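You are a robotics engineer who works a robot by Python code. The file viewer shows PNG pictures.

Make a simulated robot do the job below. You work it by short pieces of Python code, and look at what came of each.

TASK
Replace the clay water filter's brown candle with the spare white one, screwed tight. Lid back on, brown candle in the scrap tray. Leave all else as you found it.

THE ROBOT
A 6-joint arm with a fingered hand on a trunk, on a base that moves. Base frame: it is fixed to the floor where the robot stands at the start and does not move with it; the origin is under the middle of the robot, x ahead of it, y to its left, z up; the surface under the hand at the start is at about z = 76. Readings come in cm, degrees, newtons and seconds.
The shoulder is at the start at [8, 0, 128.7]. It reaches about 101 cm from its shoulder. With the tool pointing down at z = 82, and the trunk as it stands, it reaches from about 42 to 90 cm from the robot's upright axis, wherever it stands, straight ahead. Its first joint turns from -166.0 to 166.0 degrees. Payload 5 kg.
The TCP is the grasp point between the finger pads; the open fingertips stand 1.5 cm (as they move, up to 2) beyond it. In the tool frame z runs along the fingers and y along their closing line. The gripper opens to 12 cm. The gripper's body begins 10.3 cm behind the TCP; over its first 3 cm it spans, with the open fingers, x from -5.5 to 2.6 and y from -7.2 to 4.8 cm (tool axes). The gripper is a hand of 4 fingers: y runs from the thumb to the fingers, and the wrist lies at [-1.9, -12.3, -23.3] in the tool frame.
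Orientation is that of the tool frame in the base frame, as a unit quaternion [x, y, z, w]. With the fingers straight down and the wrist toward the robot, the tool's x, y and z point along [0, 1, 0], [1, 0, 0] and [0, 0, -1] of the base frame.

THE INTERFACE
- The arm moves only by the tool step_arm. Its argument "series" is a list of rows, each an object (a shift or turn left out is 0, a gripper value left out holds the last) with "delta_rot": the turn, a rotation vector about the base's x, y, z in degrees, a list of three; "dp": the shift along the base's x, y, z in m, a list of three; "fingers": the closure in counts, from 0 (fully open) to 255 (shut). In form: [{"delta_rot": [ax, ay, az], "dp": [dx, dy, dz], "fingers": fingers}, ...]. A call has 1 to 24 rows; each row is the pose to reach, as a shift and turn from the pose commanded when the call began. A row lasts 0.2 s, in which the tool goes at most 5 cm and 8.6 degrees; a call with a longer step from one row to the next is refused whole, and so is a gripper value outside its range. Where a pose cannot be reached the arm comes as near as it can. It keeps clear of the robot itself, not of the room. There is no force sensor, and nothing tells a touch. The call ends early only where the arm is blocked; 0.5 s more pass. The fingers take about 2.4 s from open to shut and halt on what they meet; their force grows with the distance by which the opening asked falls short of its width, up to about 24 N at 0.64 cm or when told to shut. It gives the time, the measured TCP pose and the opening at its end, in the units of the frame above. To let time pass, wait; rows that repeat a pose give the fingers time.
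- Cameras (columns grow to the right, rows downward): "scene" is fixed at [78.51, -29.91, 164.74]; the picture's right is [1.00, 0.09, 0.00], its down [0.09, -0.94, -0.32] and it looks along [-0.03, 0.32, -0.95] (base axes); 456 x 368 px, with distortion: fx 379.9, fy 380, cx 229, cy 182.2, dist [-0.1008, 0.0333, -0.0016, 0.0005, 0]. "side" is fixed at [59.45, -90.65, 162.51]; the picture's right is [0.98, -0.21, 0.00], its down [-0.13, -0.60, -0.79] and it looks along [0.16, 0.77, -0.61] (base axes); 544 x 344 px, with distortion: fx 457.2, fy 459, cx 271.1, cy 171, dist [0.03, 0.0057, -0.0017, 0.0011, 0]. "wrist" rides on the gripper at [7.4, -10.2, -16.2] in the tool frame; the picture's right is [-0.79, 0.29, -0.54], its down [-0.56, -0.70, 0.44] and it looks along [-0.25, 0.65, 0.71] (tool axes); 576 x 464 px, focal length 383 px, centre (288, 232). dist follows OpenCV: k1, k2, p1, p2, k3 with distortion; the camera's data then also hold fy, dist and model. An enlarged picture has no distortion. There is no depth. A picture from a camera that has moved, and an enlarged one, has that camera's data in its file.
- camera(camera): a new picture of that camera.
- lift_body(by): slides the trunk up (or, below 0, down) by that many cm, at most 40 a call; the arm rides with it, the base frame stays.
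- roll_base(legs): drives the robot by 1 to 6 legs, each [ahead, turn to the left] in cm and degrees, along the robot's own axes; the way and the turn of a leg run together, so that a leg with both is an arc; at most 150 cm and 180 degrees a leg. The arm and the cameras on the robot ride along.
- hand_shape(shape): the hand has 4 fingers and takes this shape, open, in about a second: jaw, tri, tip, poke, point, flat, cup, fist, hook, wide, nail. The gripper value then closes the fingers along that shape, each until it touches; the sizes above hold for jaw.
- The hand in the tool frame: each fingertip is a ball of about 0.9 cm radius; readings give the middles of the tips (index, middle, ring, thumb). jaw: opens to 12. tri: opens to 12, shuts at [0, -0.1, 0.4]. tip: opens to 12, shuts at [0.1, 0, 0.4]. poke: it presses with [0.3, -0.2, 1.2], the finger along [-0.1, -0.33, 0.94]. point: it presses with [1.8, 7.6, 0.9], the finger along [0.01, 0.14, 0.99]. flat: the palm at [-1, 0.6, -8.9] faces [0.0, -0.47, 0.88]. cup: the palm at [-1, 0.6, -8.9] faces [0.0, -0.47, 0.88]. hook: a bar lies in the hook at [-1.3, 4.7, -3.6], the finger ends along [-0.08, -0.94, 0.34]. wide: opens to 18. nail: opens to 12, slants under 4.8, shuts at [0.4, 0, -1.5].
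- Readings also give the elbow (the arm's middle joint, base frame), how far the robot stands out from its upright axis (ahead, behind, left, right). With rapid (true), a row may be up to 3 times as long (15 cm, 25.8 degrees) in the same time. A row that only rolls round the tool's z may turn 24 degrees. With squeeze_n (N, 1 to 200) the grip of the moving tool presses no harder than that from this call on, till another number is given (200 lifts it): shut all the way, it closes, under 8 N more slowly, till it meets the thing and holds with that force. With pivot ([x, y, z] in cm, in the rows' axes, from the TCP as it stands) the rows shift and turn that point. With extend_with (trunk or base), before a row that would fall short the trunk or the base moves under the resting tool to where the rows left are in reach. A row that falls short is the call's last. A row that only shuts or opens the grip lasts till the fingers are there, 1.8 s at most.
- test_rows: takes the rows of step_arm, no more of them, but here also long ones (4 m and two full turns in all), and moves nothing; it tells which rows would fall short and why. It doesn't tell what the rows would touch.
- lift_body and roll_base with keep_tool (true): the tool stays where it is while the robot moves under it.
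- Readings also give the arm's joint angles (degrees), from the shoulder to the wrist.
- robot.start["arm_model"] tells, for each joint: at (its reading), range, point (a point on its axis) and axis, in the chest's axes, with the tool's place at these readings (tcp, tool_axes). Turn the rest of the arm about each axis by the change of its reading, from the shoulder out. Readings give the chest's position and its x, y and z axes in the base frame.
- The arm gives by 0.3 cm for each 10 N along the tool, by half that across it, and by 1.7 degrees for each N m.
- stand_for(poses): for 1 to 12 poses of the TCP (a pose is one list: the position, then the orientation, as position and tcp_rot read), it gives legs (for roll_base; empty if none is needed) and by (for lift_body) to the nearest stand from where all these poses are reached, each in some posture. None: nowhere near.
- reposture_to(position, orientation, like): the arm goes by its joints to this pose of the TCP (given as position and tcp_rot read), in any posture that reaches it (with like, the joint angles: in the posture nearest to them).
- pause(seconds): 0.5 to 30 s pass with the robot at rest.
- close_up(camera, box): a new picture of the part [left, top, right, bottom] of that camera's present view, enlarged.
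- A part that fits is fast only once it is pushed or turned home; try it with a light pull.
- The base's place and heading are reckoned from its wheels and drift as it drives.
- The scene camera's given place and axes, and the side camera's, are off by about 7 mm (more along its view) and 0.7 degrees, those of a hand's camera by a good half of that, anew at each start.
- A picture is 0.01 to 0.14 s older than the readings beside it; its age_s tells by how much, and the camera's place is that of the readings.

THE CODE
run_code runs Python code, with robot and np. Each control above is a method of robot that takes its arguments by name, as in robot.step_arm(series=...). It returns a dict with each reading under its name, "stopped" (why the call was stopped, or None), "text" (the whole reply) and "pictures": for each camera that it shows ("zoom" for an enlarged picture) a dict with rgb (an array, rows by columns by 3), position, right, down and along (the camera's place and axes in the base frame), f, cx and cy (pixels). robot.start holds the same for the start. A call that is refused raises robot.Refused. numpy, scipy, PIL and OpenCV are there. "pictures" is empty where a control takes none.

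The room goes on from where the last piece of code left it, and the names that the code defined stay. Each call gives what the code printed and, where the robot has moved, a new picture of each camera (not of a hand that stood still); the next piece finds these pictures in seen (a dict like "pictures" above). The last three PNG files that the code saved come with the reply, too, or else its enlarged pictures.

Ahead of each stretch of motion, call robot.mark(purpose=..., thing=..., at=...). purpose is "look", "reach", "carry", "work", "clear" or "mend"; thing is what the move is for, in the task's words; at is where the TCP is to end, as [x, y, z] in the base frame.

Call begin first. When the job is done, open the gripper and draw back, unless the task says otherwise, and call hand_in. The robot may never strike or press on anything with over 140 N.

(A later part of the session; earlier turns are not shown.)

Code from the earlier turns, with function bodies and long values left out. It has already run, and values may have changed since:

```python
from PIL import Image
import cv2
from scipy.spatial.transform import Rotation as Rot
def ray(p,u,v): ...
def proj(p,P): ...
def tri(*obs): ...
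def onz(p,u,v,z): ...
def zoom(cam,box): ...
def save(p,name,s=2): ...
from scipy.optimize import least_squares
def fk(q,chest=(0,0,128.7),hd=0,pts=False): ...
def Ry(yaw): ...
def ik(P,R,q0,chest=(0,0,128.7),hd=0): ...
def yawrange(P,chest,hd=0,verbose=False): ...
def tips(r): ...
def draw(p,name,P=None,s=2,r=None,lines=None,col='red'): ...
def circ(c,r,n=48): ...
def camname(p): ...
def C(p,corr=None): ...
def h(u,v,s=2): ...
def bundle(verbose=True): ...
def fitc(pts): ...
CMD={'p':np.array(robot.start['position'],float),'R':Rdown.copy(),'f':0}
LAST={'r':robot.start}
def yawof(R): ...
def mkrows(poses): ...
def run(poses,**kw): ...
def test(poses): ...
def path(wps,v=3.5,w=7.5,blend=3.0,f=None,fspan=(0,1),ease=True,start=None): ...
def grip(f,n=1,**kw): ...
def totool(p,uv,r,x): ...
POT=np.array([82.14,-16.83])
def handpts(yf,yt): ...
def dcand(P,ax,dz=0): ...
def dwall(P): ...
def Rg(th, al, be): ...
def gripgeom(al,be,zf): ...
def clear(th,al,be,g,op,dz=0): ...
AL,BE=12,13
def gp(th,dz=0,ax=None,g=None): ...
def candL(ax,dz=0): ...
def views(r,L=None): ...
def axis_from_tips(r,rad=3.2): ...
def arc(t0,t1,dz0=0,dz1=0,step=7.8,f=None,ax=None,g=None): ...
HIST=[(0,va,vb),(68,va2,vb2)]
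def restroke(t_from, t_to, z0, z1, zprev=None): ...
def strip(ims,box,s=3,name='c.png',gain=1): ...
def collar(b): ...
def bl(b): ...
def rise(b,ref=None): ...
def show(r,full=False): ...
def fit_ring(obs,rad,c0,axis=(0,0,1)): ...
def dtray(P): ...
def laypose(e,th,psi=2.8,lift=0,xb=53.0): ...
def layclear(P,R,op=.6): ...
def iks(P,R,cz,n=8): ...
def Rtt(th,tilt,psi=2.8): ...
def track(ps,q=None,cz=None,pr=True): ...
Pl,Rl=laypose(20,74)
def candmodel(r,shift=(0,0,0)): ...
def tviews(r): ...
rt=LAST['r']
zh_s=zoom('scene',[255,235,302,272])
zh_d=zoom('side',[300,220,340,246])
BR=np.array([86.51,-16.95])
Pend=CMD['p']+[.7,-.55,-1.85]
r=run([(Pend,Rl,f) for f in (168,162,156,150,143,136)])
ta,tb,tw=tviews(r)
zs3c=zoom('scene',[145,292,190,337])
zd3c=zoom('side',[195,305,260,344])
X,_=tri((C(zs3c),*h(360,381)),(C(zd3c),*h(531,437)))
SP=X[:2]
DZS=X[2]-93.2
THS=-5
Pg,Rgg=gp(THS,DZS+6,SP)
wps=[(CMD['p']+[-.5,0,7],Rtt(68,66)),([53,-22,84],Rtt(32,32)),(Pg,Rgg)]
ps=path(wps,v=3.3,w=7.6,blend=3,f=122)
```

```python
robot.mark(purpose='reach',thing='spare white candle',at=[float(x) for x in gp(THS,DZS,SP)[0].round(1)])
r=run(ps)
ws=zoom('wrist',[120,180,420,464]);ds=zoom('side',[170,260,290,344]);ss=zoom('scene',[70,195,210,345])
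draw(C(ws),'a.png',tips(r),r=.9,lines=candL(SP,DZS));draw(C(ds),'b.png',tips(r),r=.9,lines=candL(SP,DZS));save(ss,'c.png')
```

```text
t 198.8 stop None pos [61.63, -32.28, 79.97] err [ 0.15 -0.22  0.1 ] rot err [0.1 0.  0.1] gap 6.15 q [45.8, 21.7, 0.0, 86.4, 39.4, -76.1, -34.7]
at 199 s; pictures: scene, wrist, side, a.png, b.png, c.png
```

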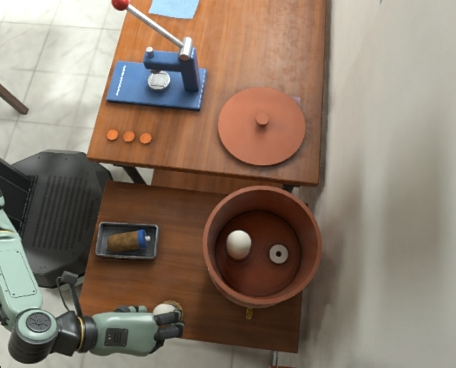

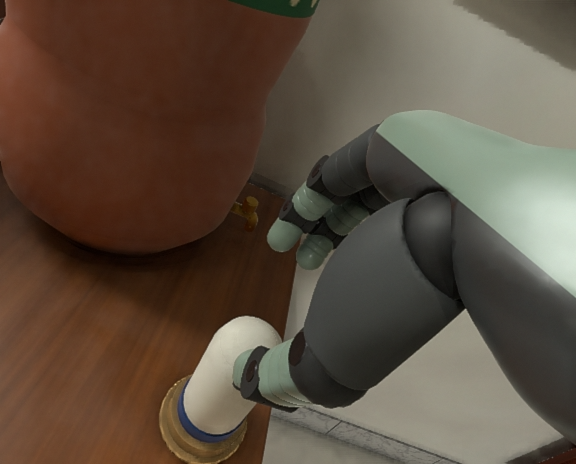

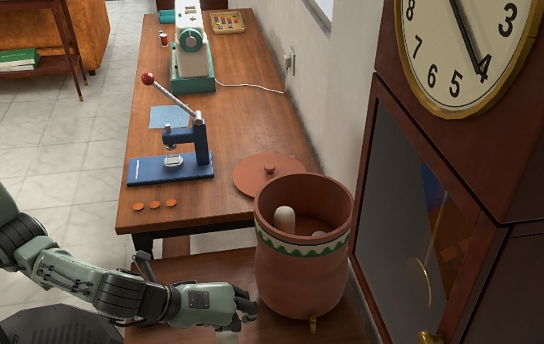

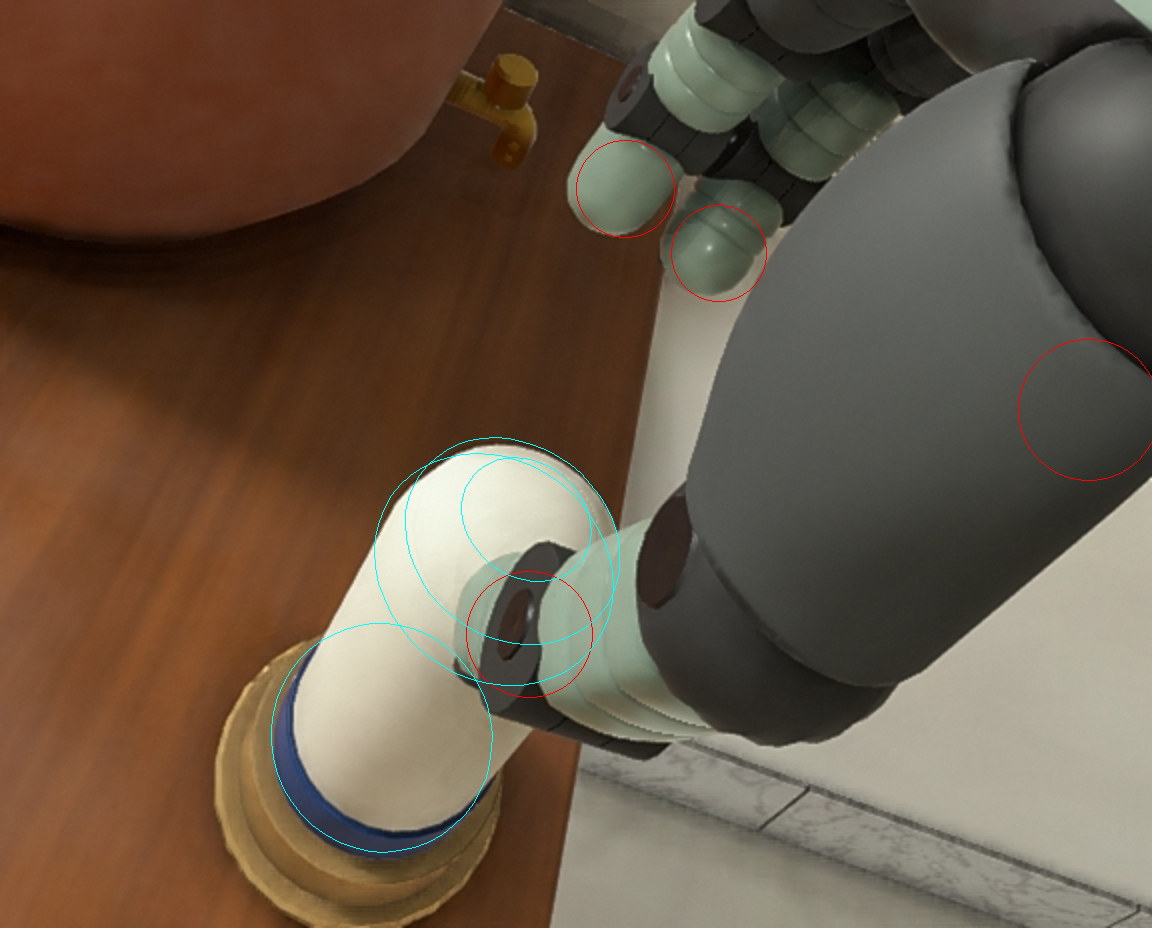

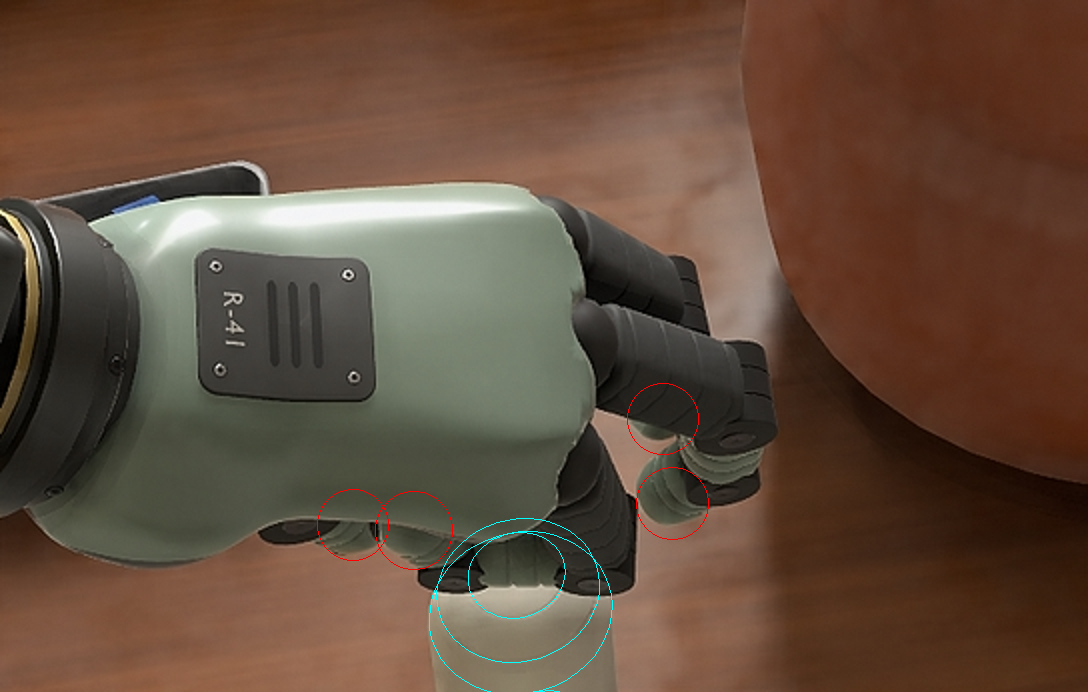

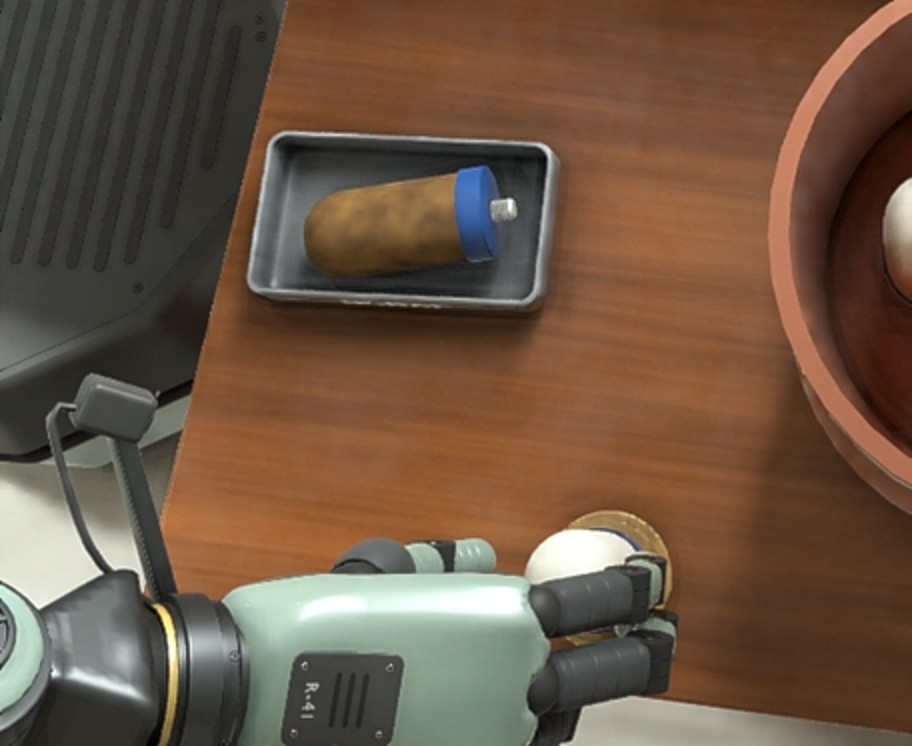

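```python
rr=LAST['r'];T=tips(rr);print(T.round(2))
print('thumb seen',onz(C(ss),*h(478,554),T[3,2]),tri((C(ss),*h(478,554)),(C(ds),*h(352,520))))
Tc=CMD['p']+np.array(rr['fingertips'])@CMD['R'].T;print(Tc.round(2))
print('collar by wrist',fit_ring([(ws,293,680),(ws,294,760),(ws,330,812),(ws,400,838),(ws,460,820)],2.5,[61.6,-32.1,67]))
```

```text
[[ 65.71 -31.55  80.55]
 [ 65.56 -33.71  80.07]
 [ 59.2  -36.78  85.37]
 [ 57.67 -31.78  78.81]]
thumb seen [ 57.93 -31.1   78.81] (array([ 57.69, -31.1 ,  78.02]), [0.05, 0.05])
[[ 65.56 -31.33  80.45]
 [ 65.41 -33.49  79.97]
 [ 59.04 -36.55  85.27]
 [ 57.53 -31.55  78.71]]
collar by wrist (array([ 61.38, -32.14,  67.77]), array([ 0.  , -0.01,  0.  ,  0.  , -0.  ]))
at 199 s; pictures: none, as the robot has not moved
```

```python
SP=np.array([61.5,-32.35])
r=run(path([gp(THS,DZS-.15,SP)],v=2.0,f=134))
ws2=zoom('wrist',[120,180,420,440])
def edges_over(ref,cur,name,gain=1):
    g=cv2.cvtColor(ref['rgb'],cv2.COLOR_RGB2LAB).astype(np.float32);g=cv2.resize(g,None,fx=2,fy=2,interpolation=cv2.INTER_CUBIC);g=cv2.GaussianBlur(g,(0,0),1.5)
    e=np.maximum.reduce([cv2.Canny(np.clip((g[...,k]-g[...,k].mean())*s+128,0,255).astype(np.uint8),25,55) for k,s in((0,1.3),(1,2.5),(2,2.5))])
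    im=cv2.resize(np.clip(cur['rgb']*float(gain),0,255).astype(np.uint8),None,fx=2,fy=2,interpolation=cv2.INTER_CUBIC);im[e>0]=[255,0,0];Image.fromarray(im).save(name)
edges_over(HIST[10][1],ws2,'a.png')
```

```text
t 200.1 stop None pos [61.2, -32.12, 73.8] err [-0.18  0.19  0.08] rot err [-0.1  0.2  0. ] gap 5.71 q [46.2, 20.4, 0.0, 78.0, 41.6, -69.0, -41.7]
at 200 s; pictures: scene, wrist, side, a.png
```

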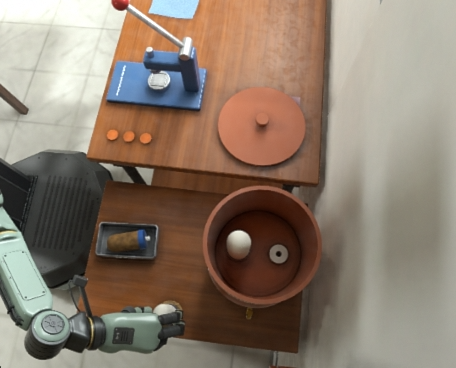

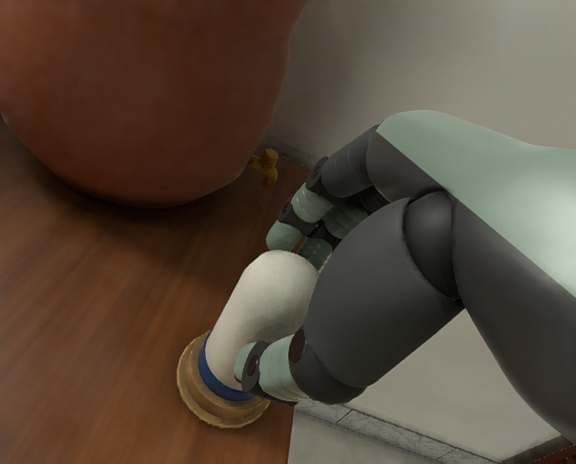

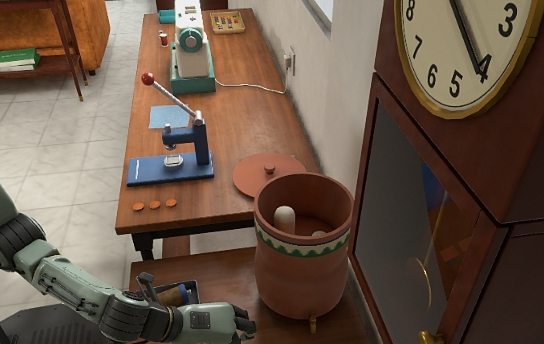

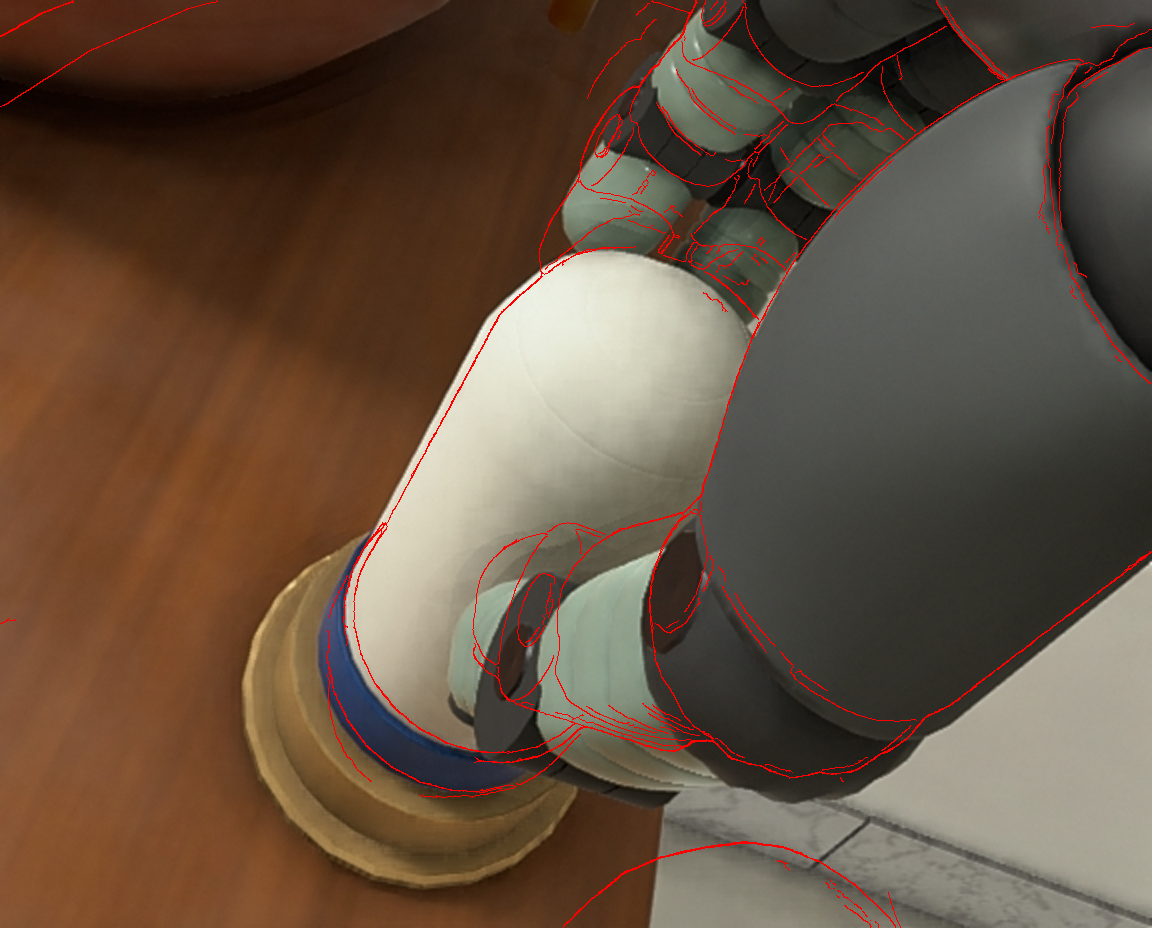

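```python
r=grip(255)
ws3=zoom('wrist',[120,180,420,440])
robot.mark(purpose='carry',thing='spare white candle',at=[float(x) for x in gp(-22,.6)[0].round(1)])
P0,R0_=CMD['p'].copy(),CMD['R'].copy()
r=run([(P0+[0,0,z],R0_,255) for z in (.4,1.1,2.2,3.6,4.5)])
ws4=zoom('wrist',[120,180,420,440])
edges_over(ws2,ws3,'a.png');edges_over(HIST[10][1],ws4,'b.png')
```

```text
t 201.6 stop None pos [61.19, -32.11, 73.83] err [-0.19  0.2   0.11] rot err [-0.1  0.2  0. ] gap 3.95 q [46.2, 20.4, 0.0, 78.1, 41.5, -69.0, -41.6]
t 203.0 stop None pos [61.56, -32.35, 78.12] err [ 0.18 -0.04 -0.1 ] rot err [-0.2  0.3  0. ] gap 3.74 q [46.0, 21.2, 0.0, 84.3, 39.9, -74.1, -36.8]
at 203 s; pictures: scene, wrist, side, a.png, b.png
```

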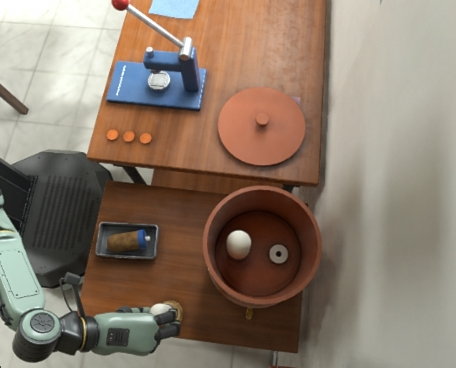

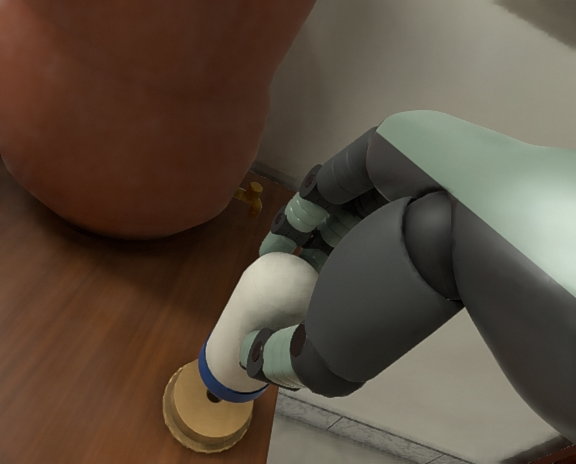

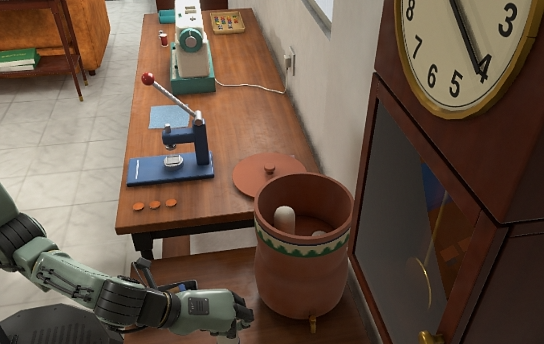

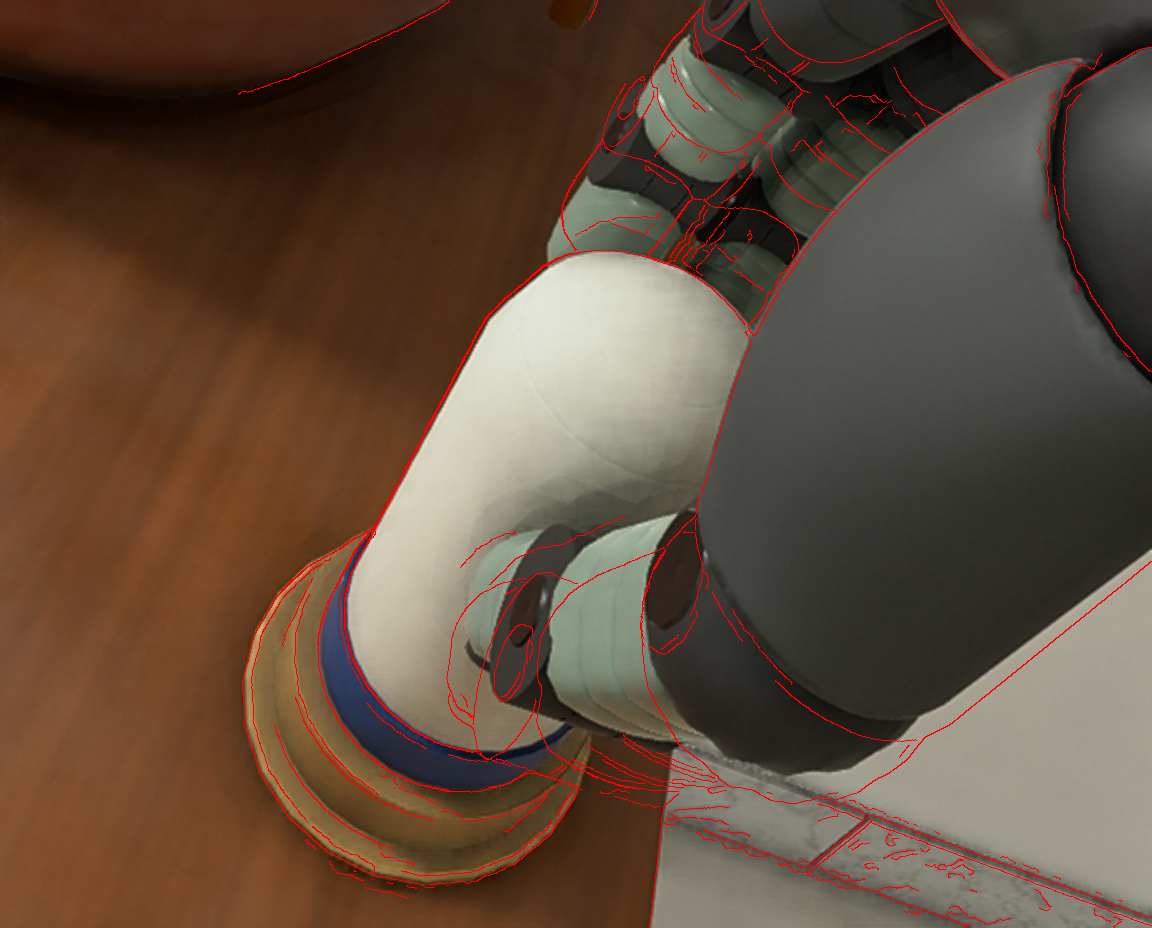

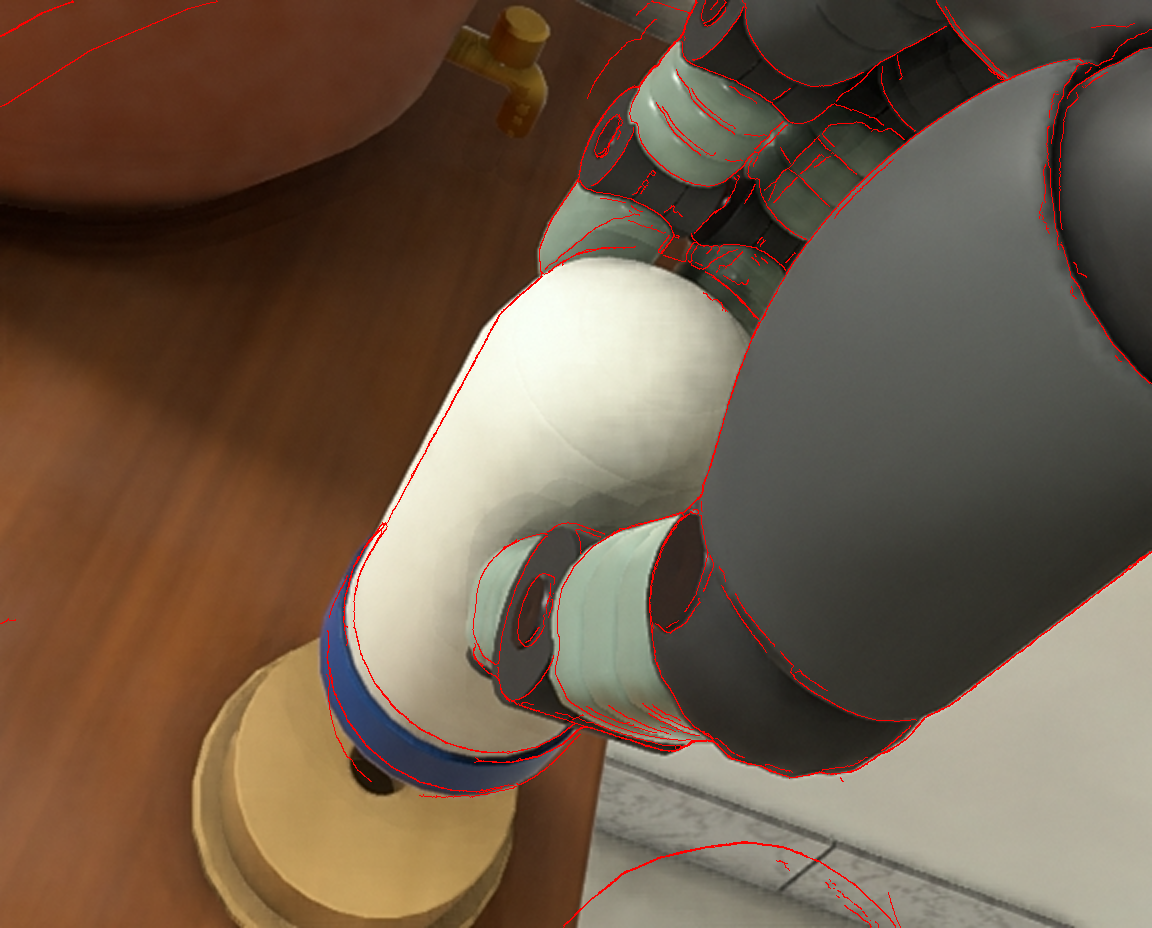

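```python
Ph,Rh=gp(-22,2.6)
wps=[([65.5,-29.5,107.5],Rg(-12,AL,BE)),([Ph[0],Ph[1],107.5],Rh),(Ph+[0,0,3],Rh)]
ps=path(wps,v=3.7,w=7,blend=3,f=255)
ps=ps[:-1]+[(Ph+[0,0,2.9],Rh,255),(Ph+[0,0,1.6],Rh,255),(Ph+[0,0,.6],Rh,255),(Ph,Rh,255)]
print(len(ps))
for p_,_,_ in ps: print(p_.round(1),round(np.hypot(*(p_[:2]-POT)),1),round(p_[2]-9.5,1))
test(ps)
```

```text
22
[ 61.6 -32.1  80. ] 25.6 70.5
[ 62.1 -31.8  83.6] 25.0 74.1
[ 62.7 -31.4  87.3] 24.4 77.8
[ 63.2 -31.1  90.9] 23.7 81.4
[ 63.7 -30.7  94.5] 23.1 85.0
[ 64.2 -30.4  98.1] 22.5 88.6
[ 64.7 -30.1 101.7] 21.9 92.2
[ 65.3 -29.7 105.3] 21.2 95.8
[ 67.  -28.6 107.3] 19.2 97.8
[ 69.9 -26.8 107.5] 15.8 98.0
[ 73.1 -24.9 107.5] 12.2 98.0
[ 76.2 -23.  107.5] 8.6 98.0
[ 79.4 -21.1 107.5] 5.1 98.0
[ 82.5 -19.2 107.5] 2.4 98.0
[ 85.3 -17.6 107. ] 3.2 97.5
[ 86.4 -16.9 104.7] 4.2 95.2
[ 86.4 -16.9 101.1] 4.3 91.6
[ 86.4 -16.9  98.1] 4.3 88.6
[ 86.4 -16.9  96.7] 4.3 87.2
[ 86.4 -16.9  95.4] 4.3 85.9
[ 86.4 -16.9  94.4] 4.3 84.9
[ 86.4 -16.9  93.8] 4.3 84.3
every row is in reach
fingertips at the last pose, as now bent (base frame): [[89.4, -16.7, 94.2], [88.7, -18.9, 93.7], [82.7, -20.7, 100.4], [83.7, -15.6, 92.9]]
at 203 s; pictures: scene, wrist, side
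```

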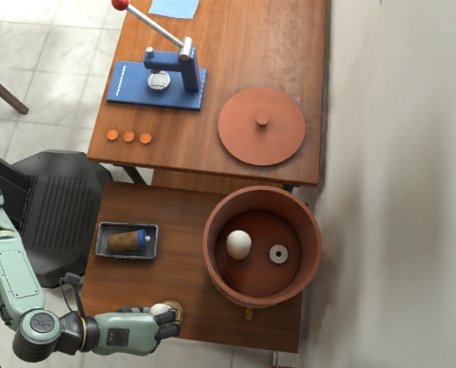

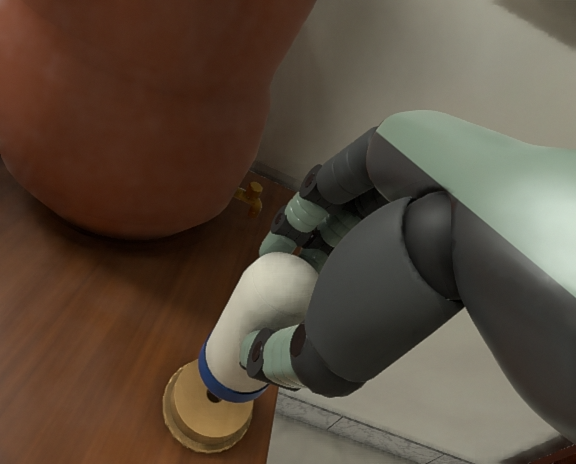

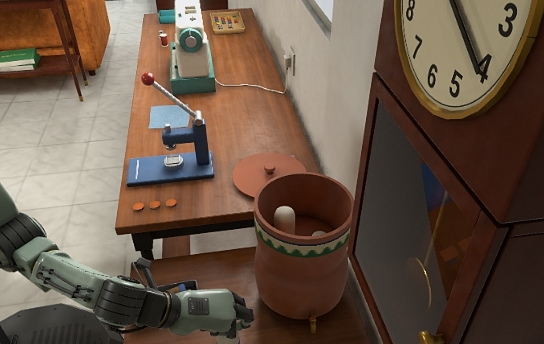

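```python
r=run(ps)
def hv():
    a=zoom('wrist',[170,310,300,440]);b=zoom('side',[298,205,346,243]);return a,b
ha,hb=hv();save(ha,'a.png');save(hb,'b.png')
ha2=zoom('wrist',[120,180,420,440]);edges_over(ws4,ha2,'c.png')
```

```text
t 208.1 stop None pos [86.52, -16.91, 93.83] err [ 0.11 -0.03  0.  ] rot err [ 0.1 -0.2  0.1] gap 3.73 q [15.7, 42.8, 0.0, 73.7, 5.2, -66.1, 10.9]
at 208 s; pictures: scene, wrist, side, a.png, b.png, c.png
```

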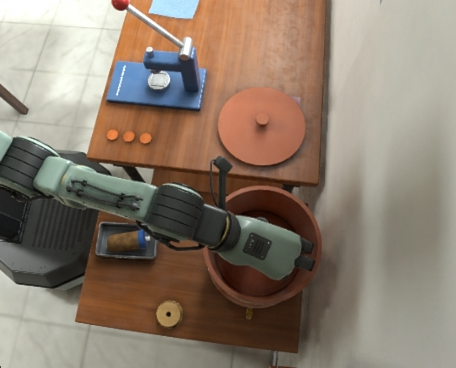

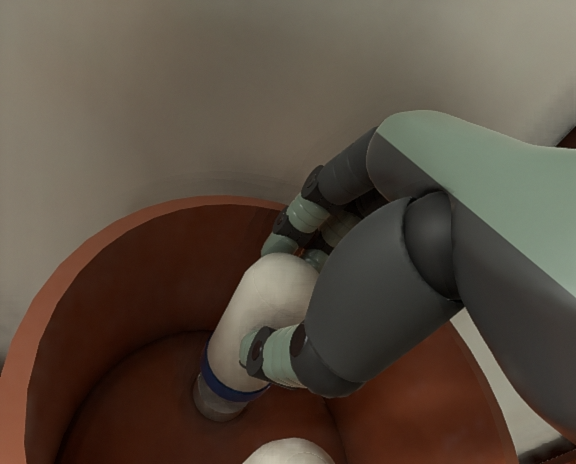

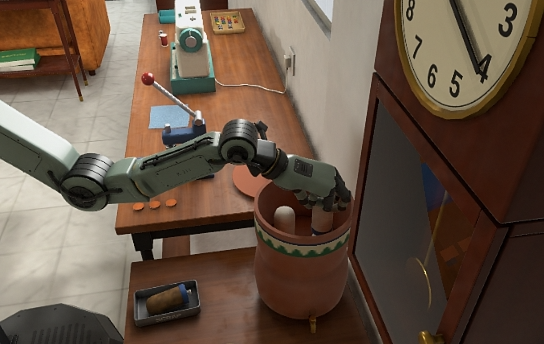

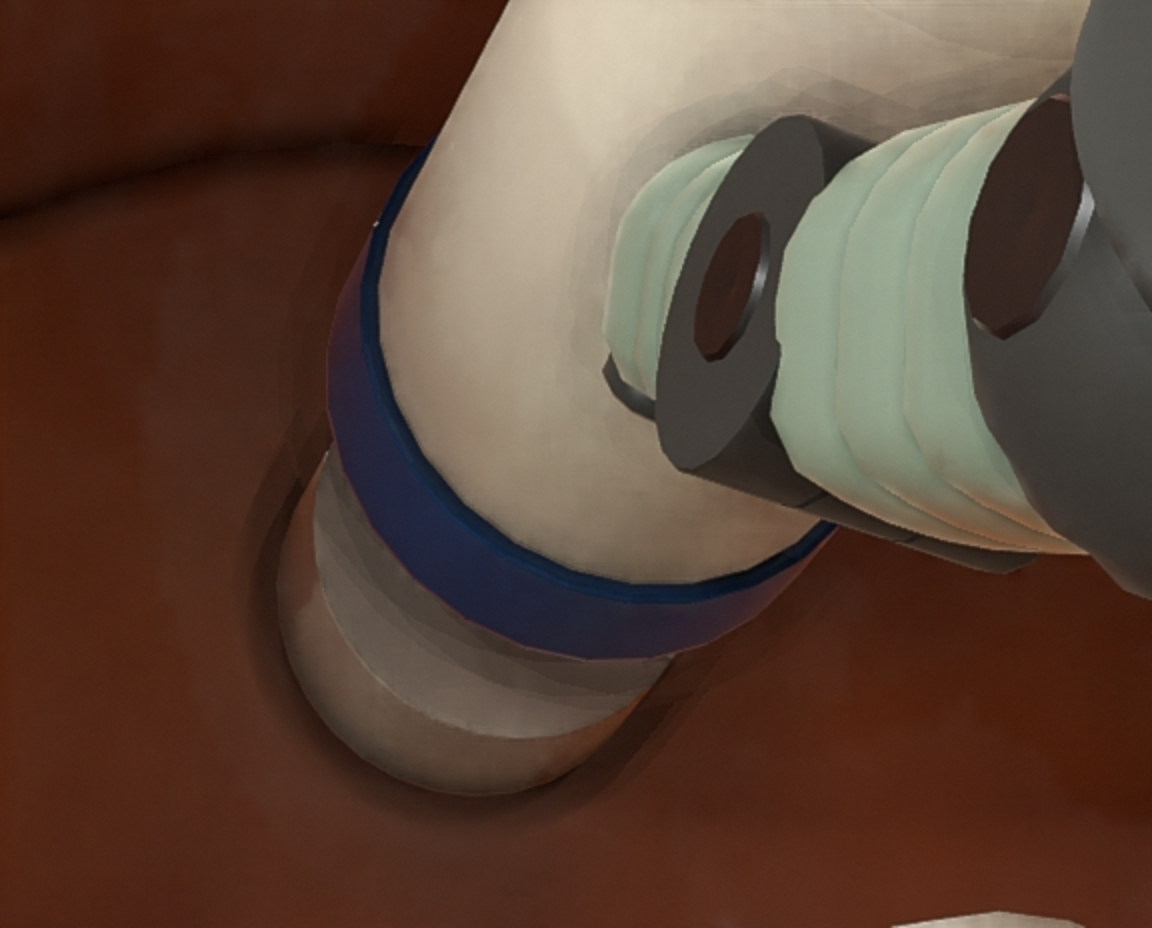

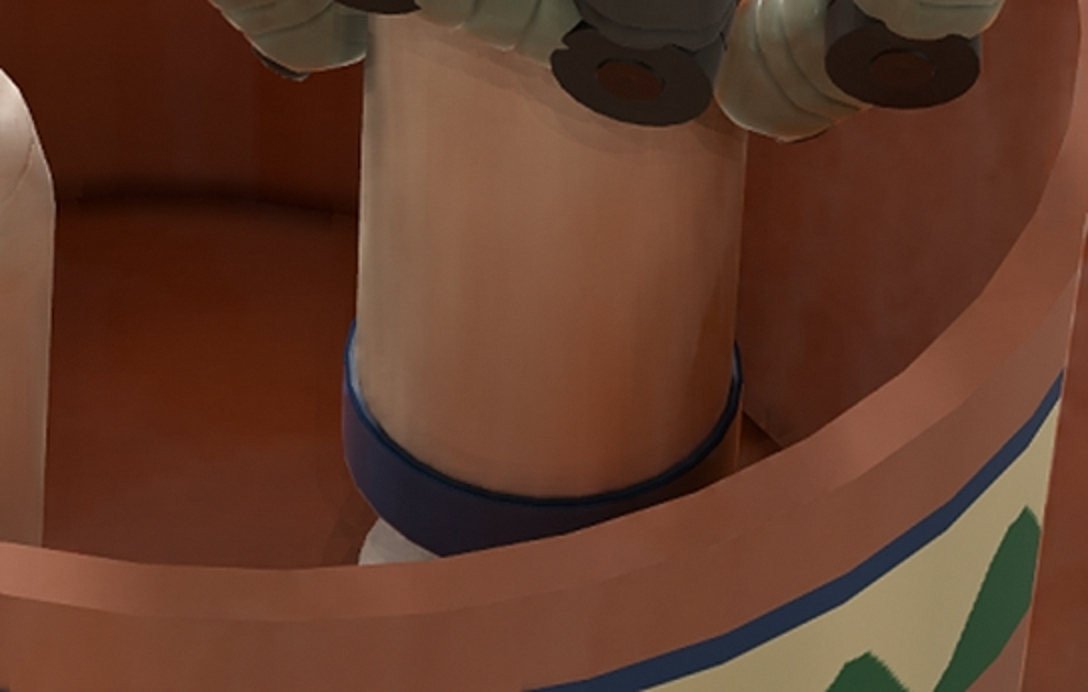

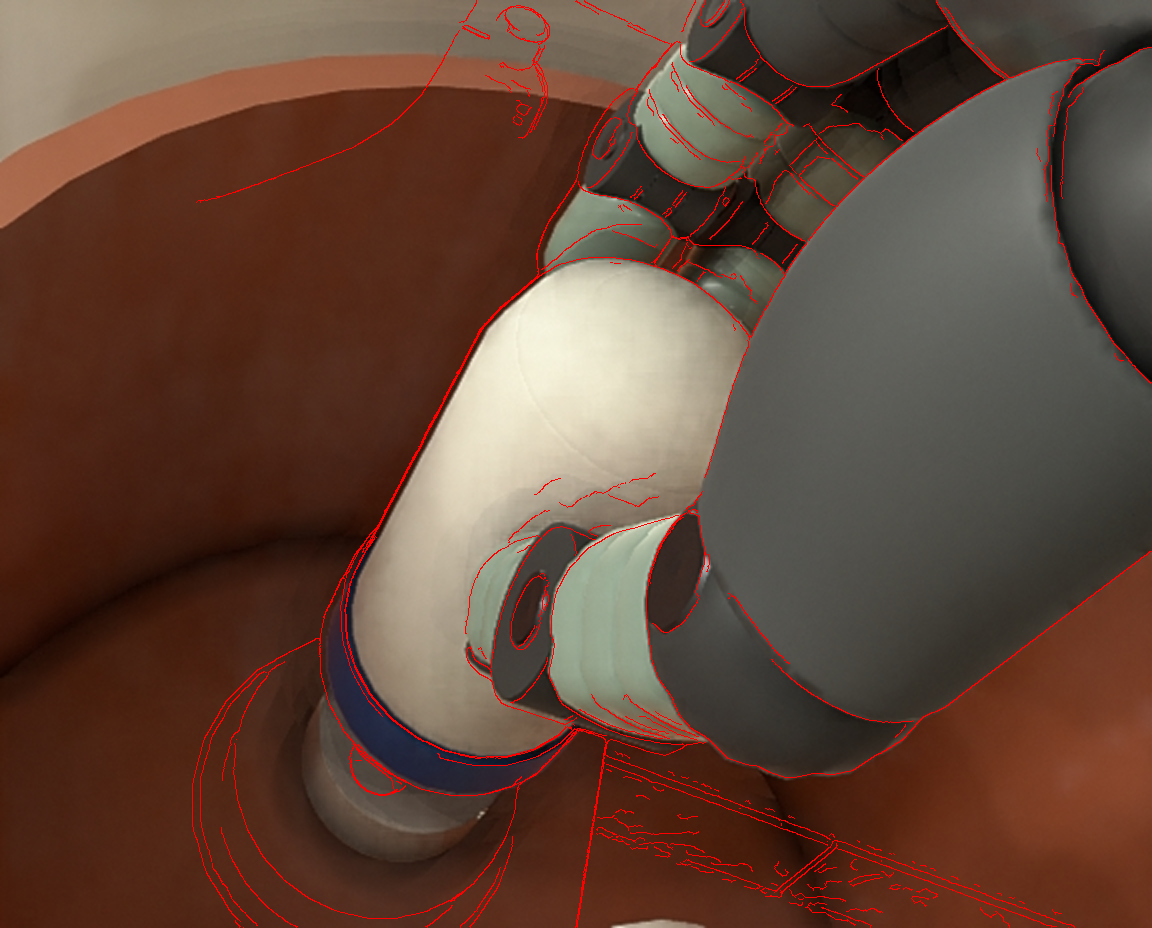

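```python
SOCK=np.array([86.50,-16.96,83.33])
def ringres(p,pts,c,rad,shift=0):
    r=[]
    for u,v in pts:
        o,d=ray(C(p),*h(u,v));o=o+shift;X=o+d*(c[2]-o[2])/d[2];r.append(np.hypot(*(X-c)[:2])-rad)
    return r
boss=[(314,520),(322,590),(350,645),(400,695),(470,728),(535,738),(600,724),(645,692)]
ctop=[(392,235),(380,320),(398,405),(440,472),(510,540),(590,576),(670,584),(750,567),(815,522)]
cbot=[(328,380),(345,470),(400,565),(480,625),(590,659),(680,652),(760,607)]
stop_=[(358,365),(372,420),(430,468),(500,492),(570,497),(640,484),(700,445),(730,390)]
sbot=[(345,455),(380,515),(440,554)]
def f(x):
    sh=np.r_[x[:2],x[2]];c=x[3:6];hc=x[6];rb=x[7];rc=x[8];rw=x[9]
    return np.r_[ringres(ha,boss,SOCK,rb,sh),ringres(ha,ctop,c,rw,sh),ringres(ha,cbot,c-[0,0,hc],rc,sh),ringres(hb,stop_,c,rw),ringres(hb,sbot,c-[0,0,hc],rc),
       sh[2]*.1,(hc-1.2)*.1,(rb-2.0)*.5,(rc-2.55)*.3,(rw-2.37)*.3]
s=least_squares(f,[0,0,0,86.5,-16.9,87,1.2,2,2.55,2.37]);print(s.x.round(2),np.abs(s.fun).max().round(3))
# tilt as seen from the side: edges of the body against a vertical at that place
c=s.x[3:6]
L=[circ([c[0],c[1],c[2]+k],2.37) for k in (0,2.5,5)]+[circ(SOCK,2.0)]
draw(C(hb),'a.png',lines=L)
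pw=C(ha2);pw['position']=pw['position']+s.x[:3]
draw(pw,'b.png',lines=[circ([c[0],c[1],c[2]+k],rr) for k,rr in ((0,2.37),(7.1,2.37),(8.1,2.1),(8.75,1.25))]+[circ(SOCK,2.0)])
```

```text
[ -0.26   0.13   0.22  86.67 -16.95  87.12   1.29   2.01   2.49   2.38] 0.052
at 208 s; pictures: a.png, b.png
```

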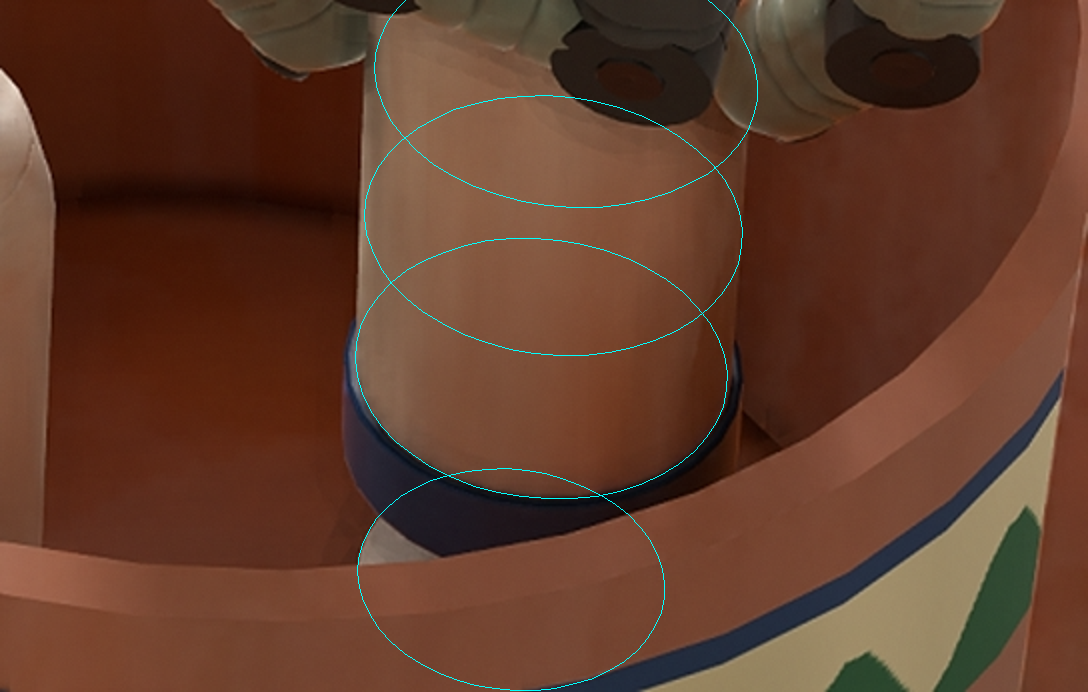

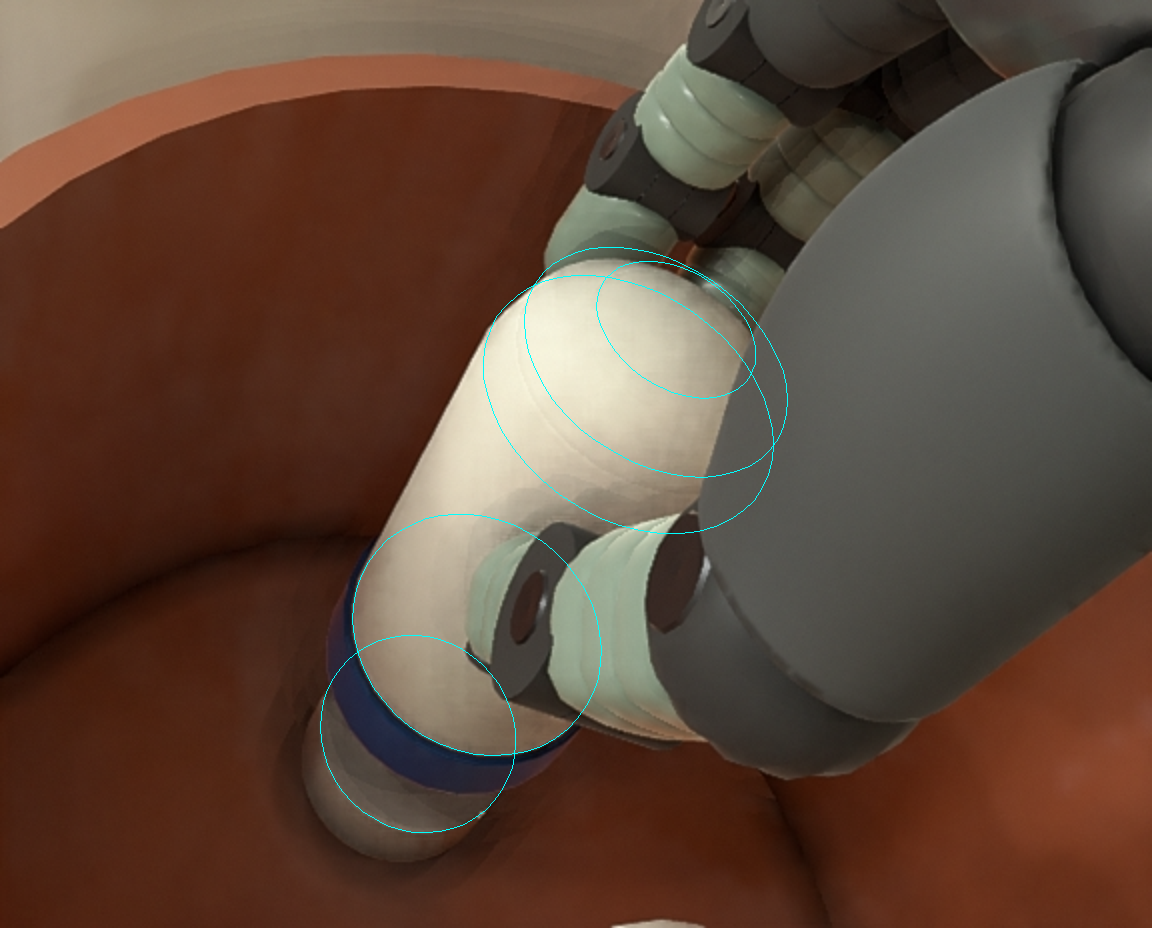

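```python
dR=Rot.from_rotvec(np.radians(2.0)*np.array([.33,.94,0])).as_matrix()
tipw=np.array([86.78,-16.98,84.63])
Pn=np.array([86.50,-16.96,83.75])+dR@(CMD['p']-tipw);Rn=dR@CMD['R']
print(Pn-CMD['p'])
r=run(path([(Pn,Rn)],v=.6,w=1.2,f=255))
ha,hb=hv();ha2=zoom('wrist',[120,180,420,440])
c=np.array([86.5,-16.96,83.75+2.49])
draw(C(hb),'b.png',lines=[circ([c[0],c[1],c[2]+k],2.38) for k in (0,2.5,5)]);save(ha,'a.png')
```

```text
[ 0.02200623 -0.08602346 -0.87222459]
t 209.2 stop None pos [86.39, -17.06, 93.14] err [-0.04 -0.1   0.18] rot err [-0.2 -0.   0.1] gap 3.72 q [15.7, 43.6, 0.0, 71.8, 5.1, -67.0, 11.0]
at 209 s; pictures: scene, wrist, side, b.png, a.png
```

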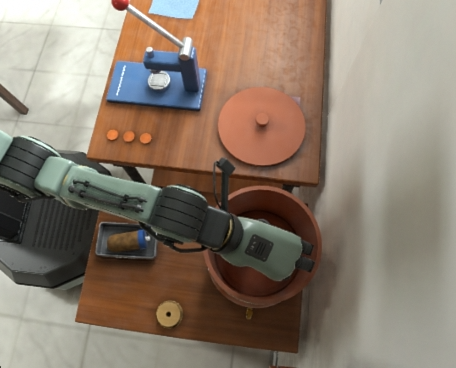

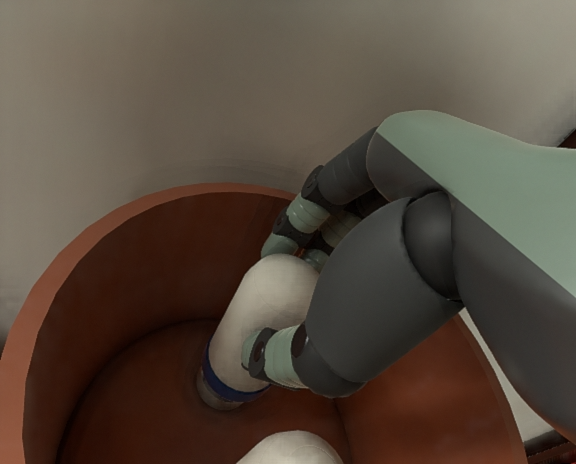

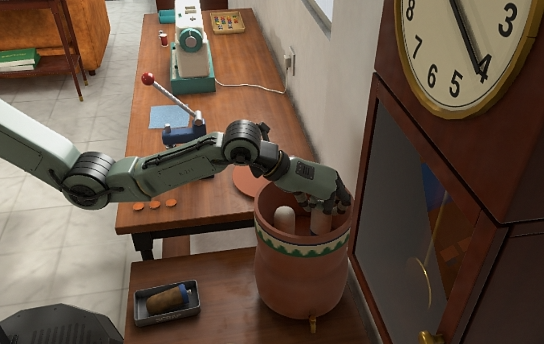

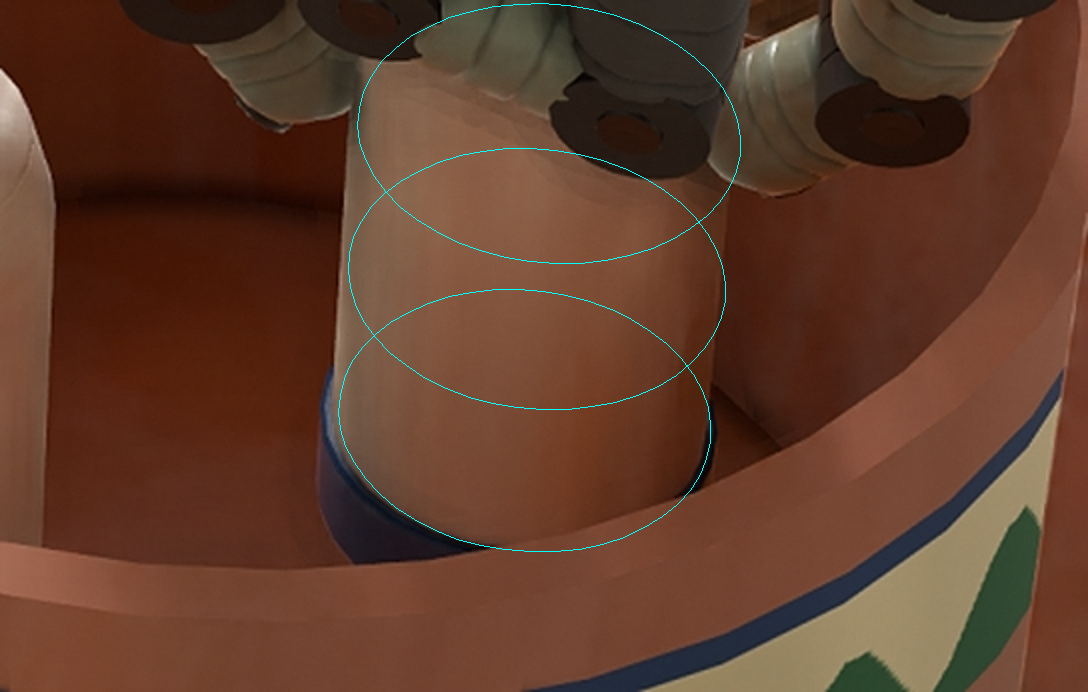

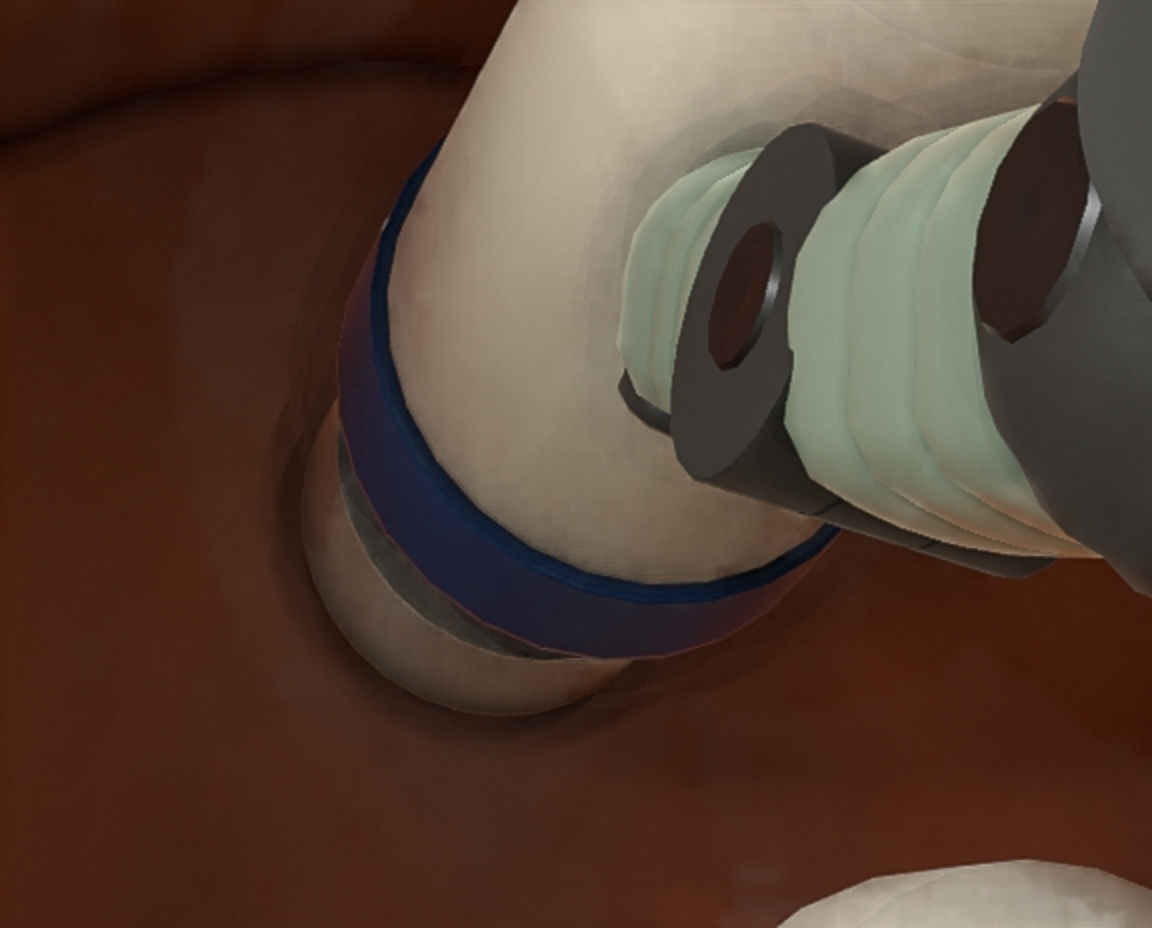

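```python
boss=[(338,440),(344,495),(372,558),(420,610),(480,646),(535,659),(575,659)]
bbase=[(303,500),(310,565),(350,645),(420,698),(490,716),(570,702),(620,672)]
ctop=[(401,235),(389,320),(407,405),(450,473),(519,540),(598,576),(677,584),(757,567),(820,522)]
cbot=[(338,380),(355,470),(410,565),(490,624),(598,658),(688,650),(768,605)]
stop_=[(333,415),(345,465),(400,516),(470,543),(684,492),(708,440)]
sbot=[(320,505),(353,563)]
def f(x):
    sh=np.r_[x[:2],x[2]];c=x[3:6];hc=1.29;rb=2.01;rc=2.49;rw=2.38
    return np.r_[ringres(ha,boss,SOCK,rb,sh),ringres(ha,bbase,SOCK-[0,0,x[6]],rb,sh),ringres(ha,ctop,c,rw,sh),ringres(ha,cbot,c-[0,0,hc],rc,sh),ringres(hb,stop_,c,rw),ringres(hb,sbot,c-[0,0,hc],rc),(sh[2]-.1)*.1]
s=least_squares(f,[0,0,0,86.5,-16.9,86.3,1.4]);print(s.x.round(2),np.abs(s.fun).max().round(3))
```

```text
[ -0.27   0.21   0.13  86.38 -17.02  86.3    1.42] 0.056
at 209 s; pictures: none, as the robot has not moved
```

```python
P0=CMD['p']+[.09,.05,0]
r=run([(P0+[0,0,-z],Rn,255) for z in (.1,.3,.55,.8,1.05,1.3)])
a,b=views(r);print('rise',rise(b,HIST[14][2])[0]+.35,rise(b,HIST[14][2]))
ha,hb=hv();c=np.array([86.5,-16.96,85.2])
draw(C(hb),'b.png',lines=[circ([c[0],c[1],c[2]+k],2.38) for k in (0,2.5,5)])
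strip([HIST[-2][2],HIST[-1][2],b],(240,255,300,315),6,'c.png',1.6)
edges_over(HIST[-2][1],a,'a.png')
```

```text
t 210.6 stop None pos [86.56, -16.99, 92.19] err [ 0.04 -0.08  0.53] rot err [-0.1 -0.1  0.1] gap 3.69 q [15.7, 43.4, 0.0, 70.4, 5.2, -65.4, 10.8]
rise 0.53 (0.18, 0.5, 0.9)
at 211 s; pictures: scene, wrist, side, b.png, c.png, a.png
```

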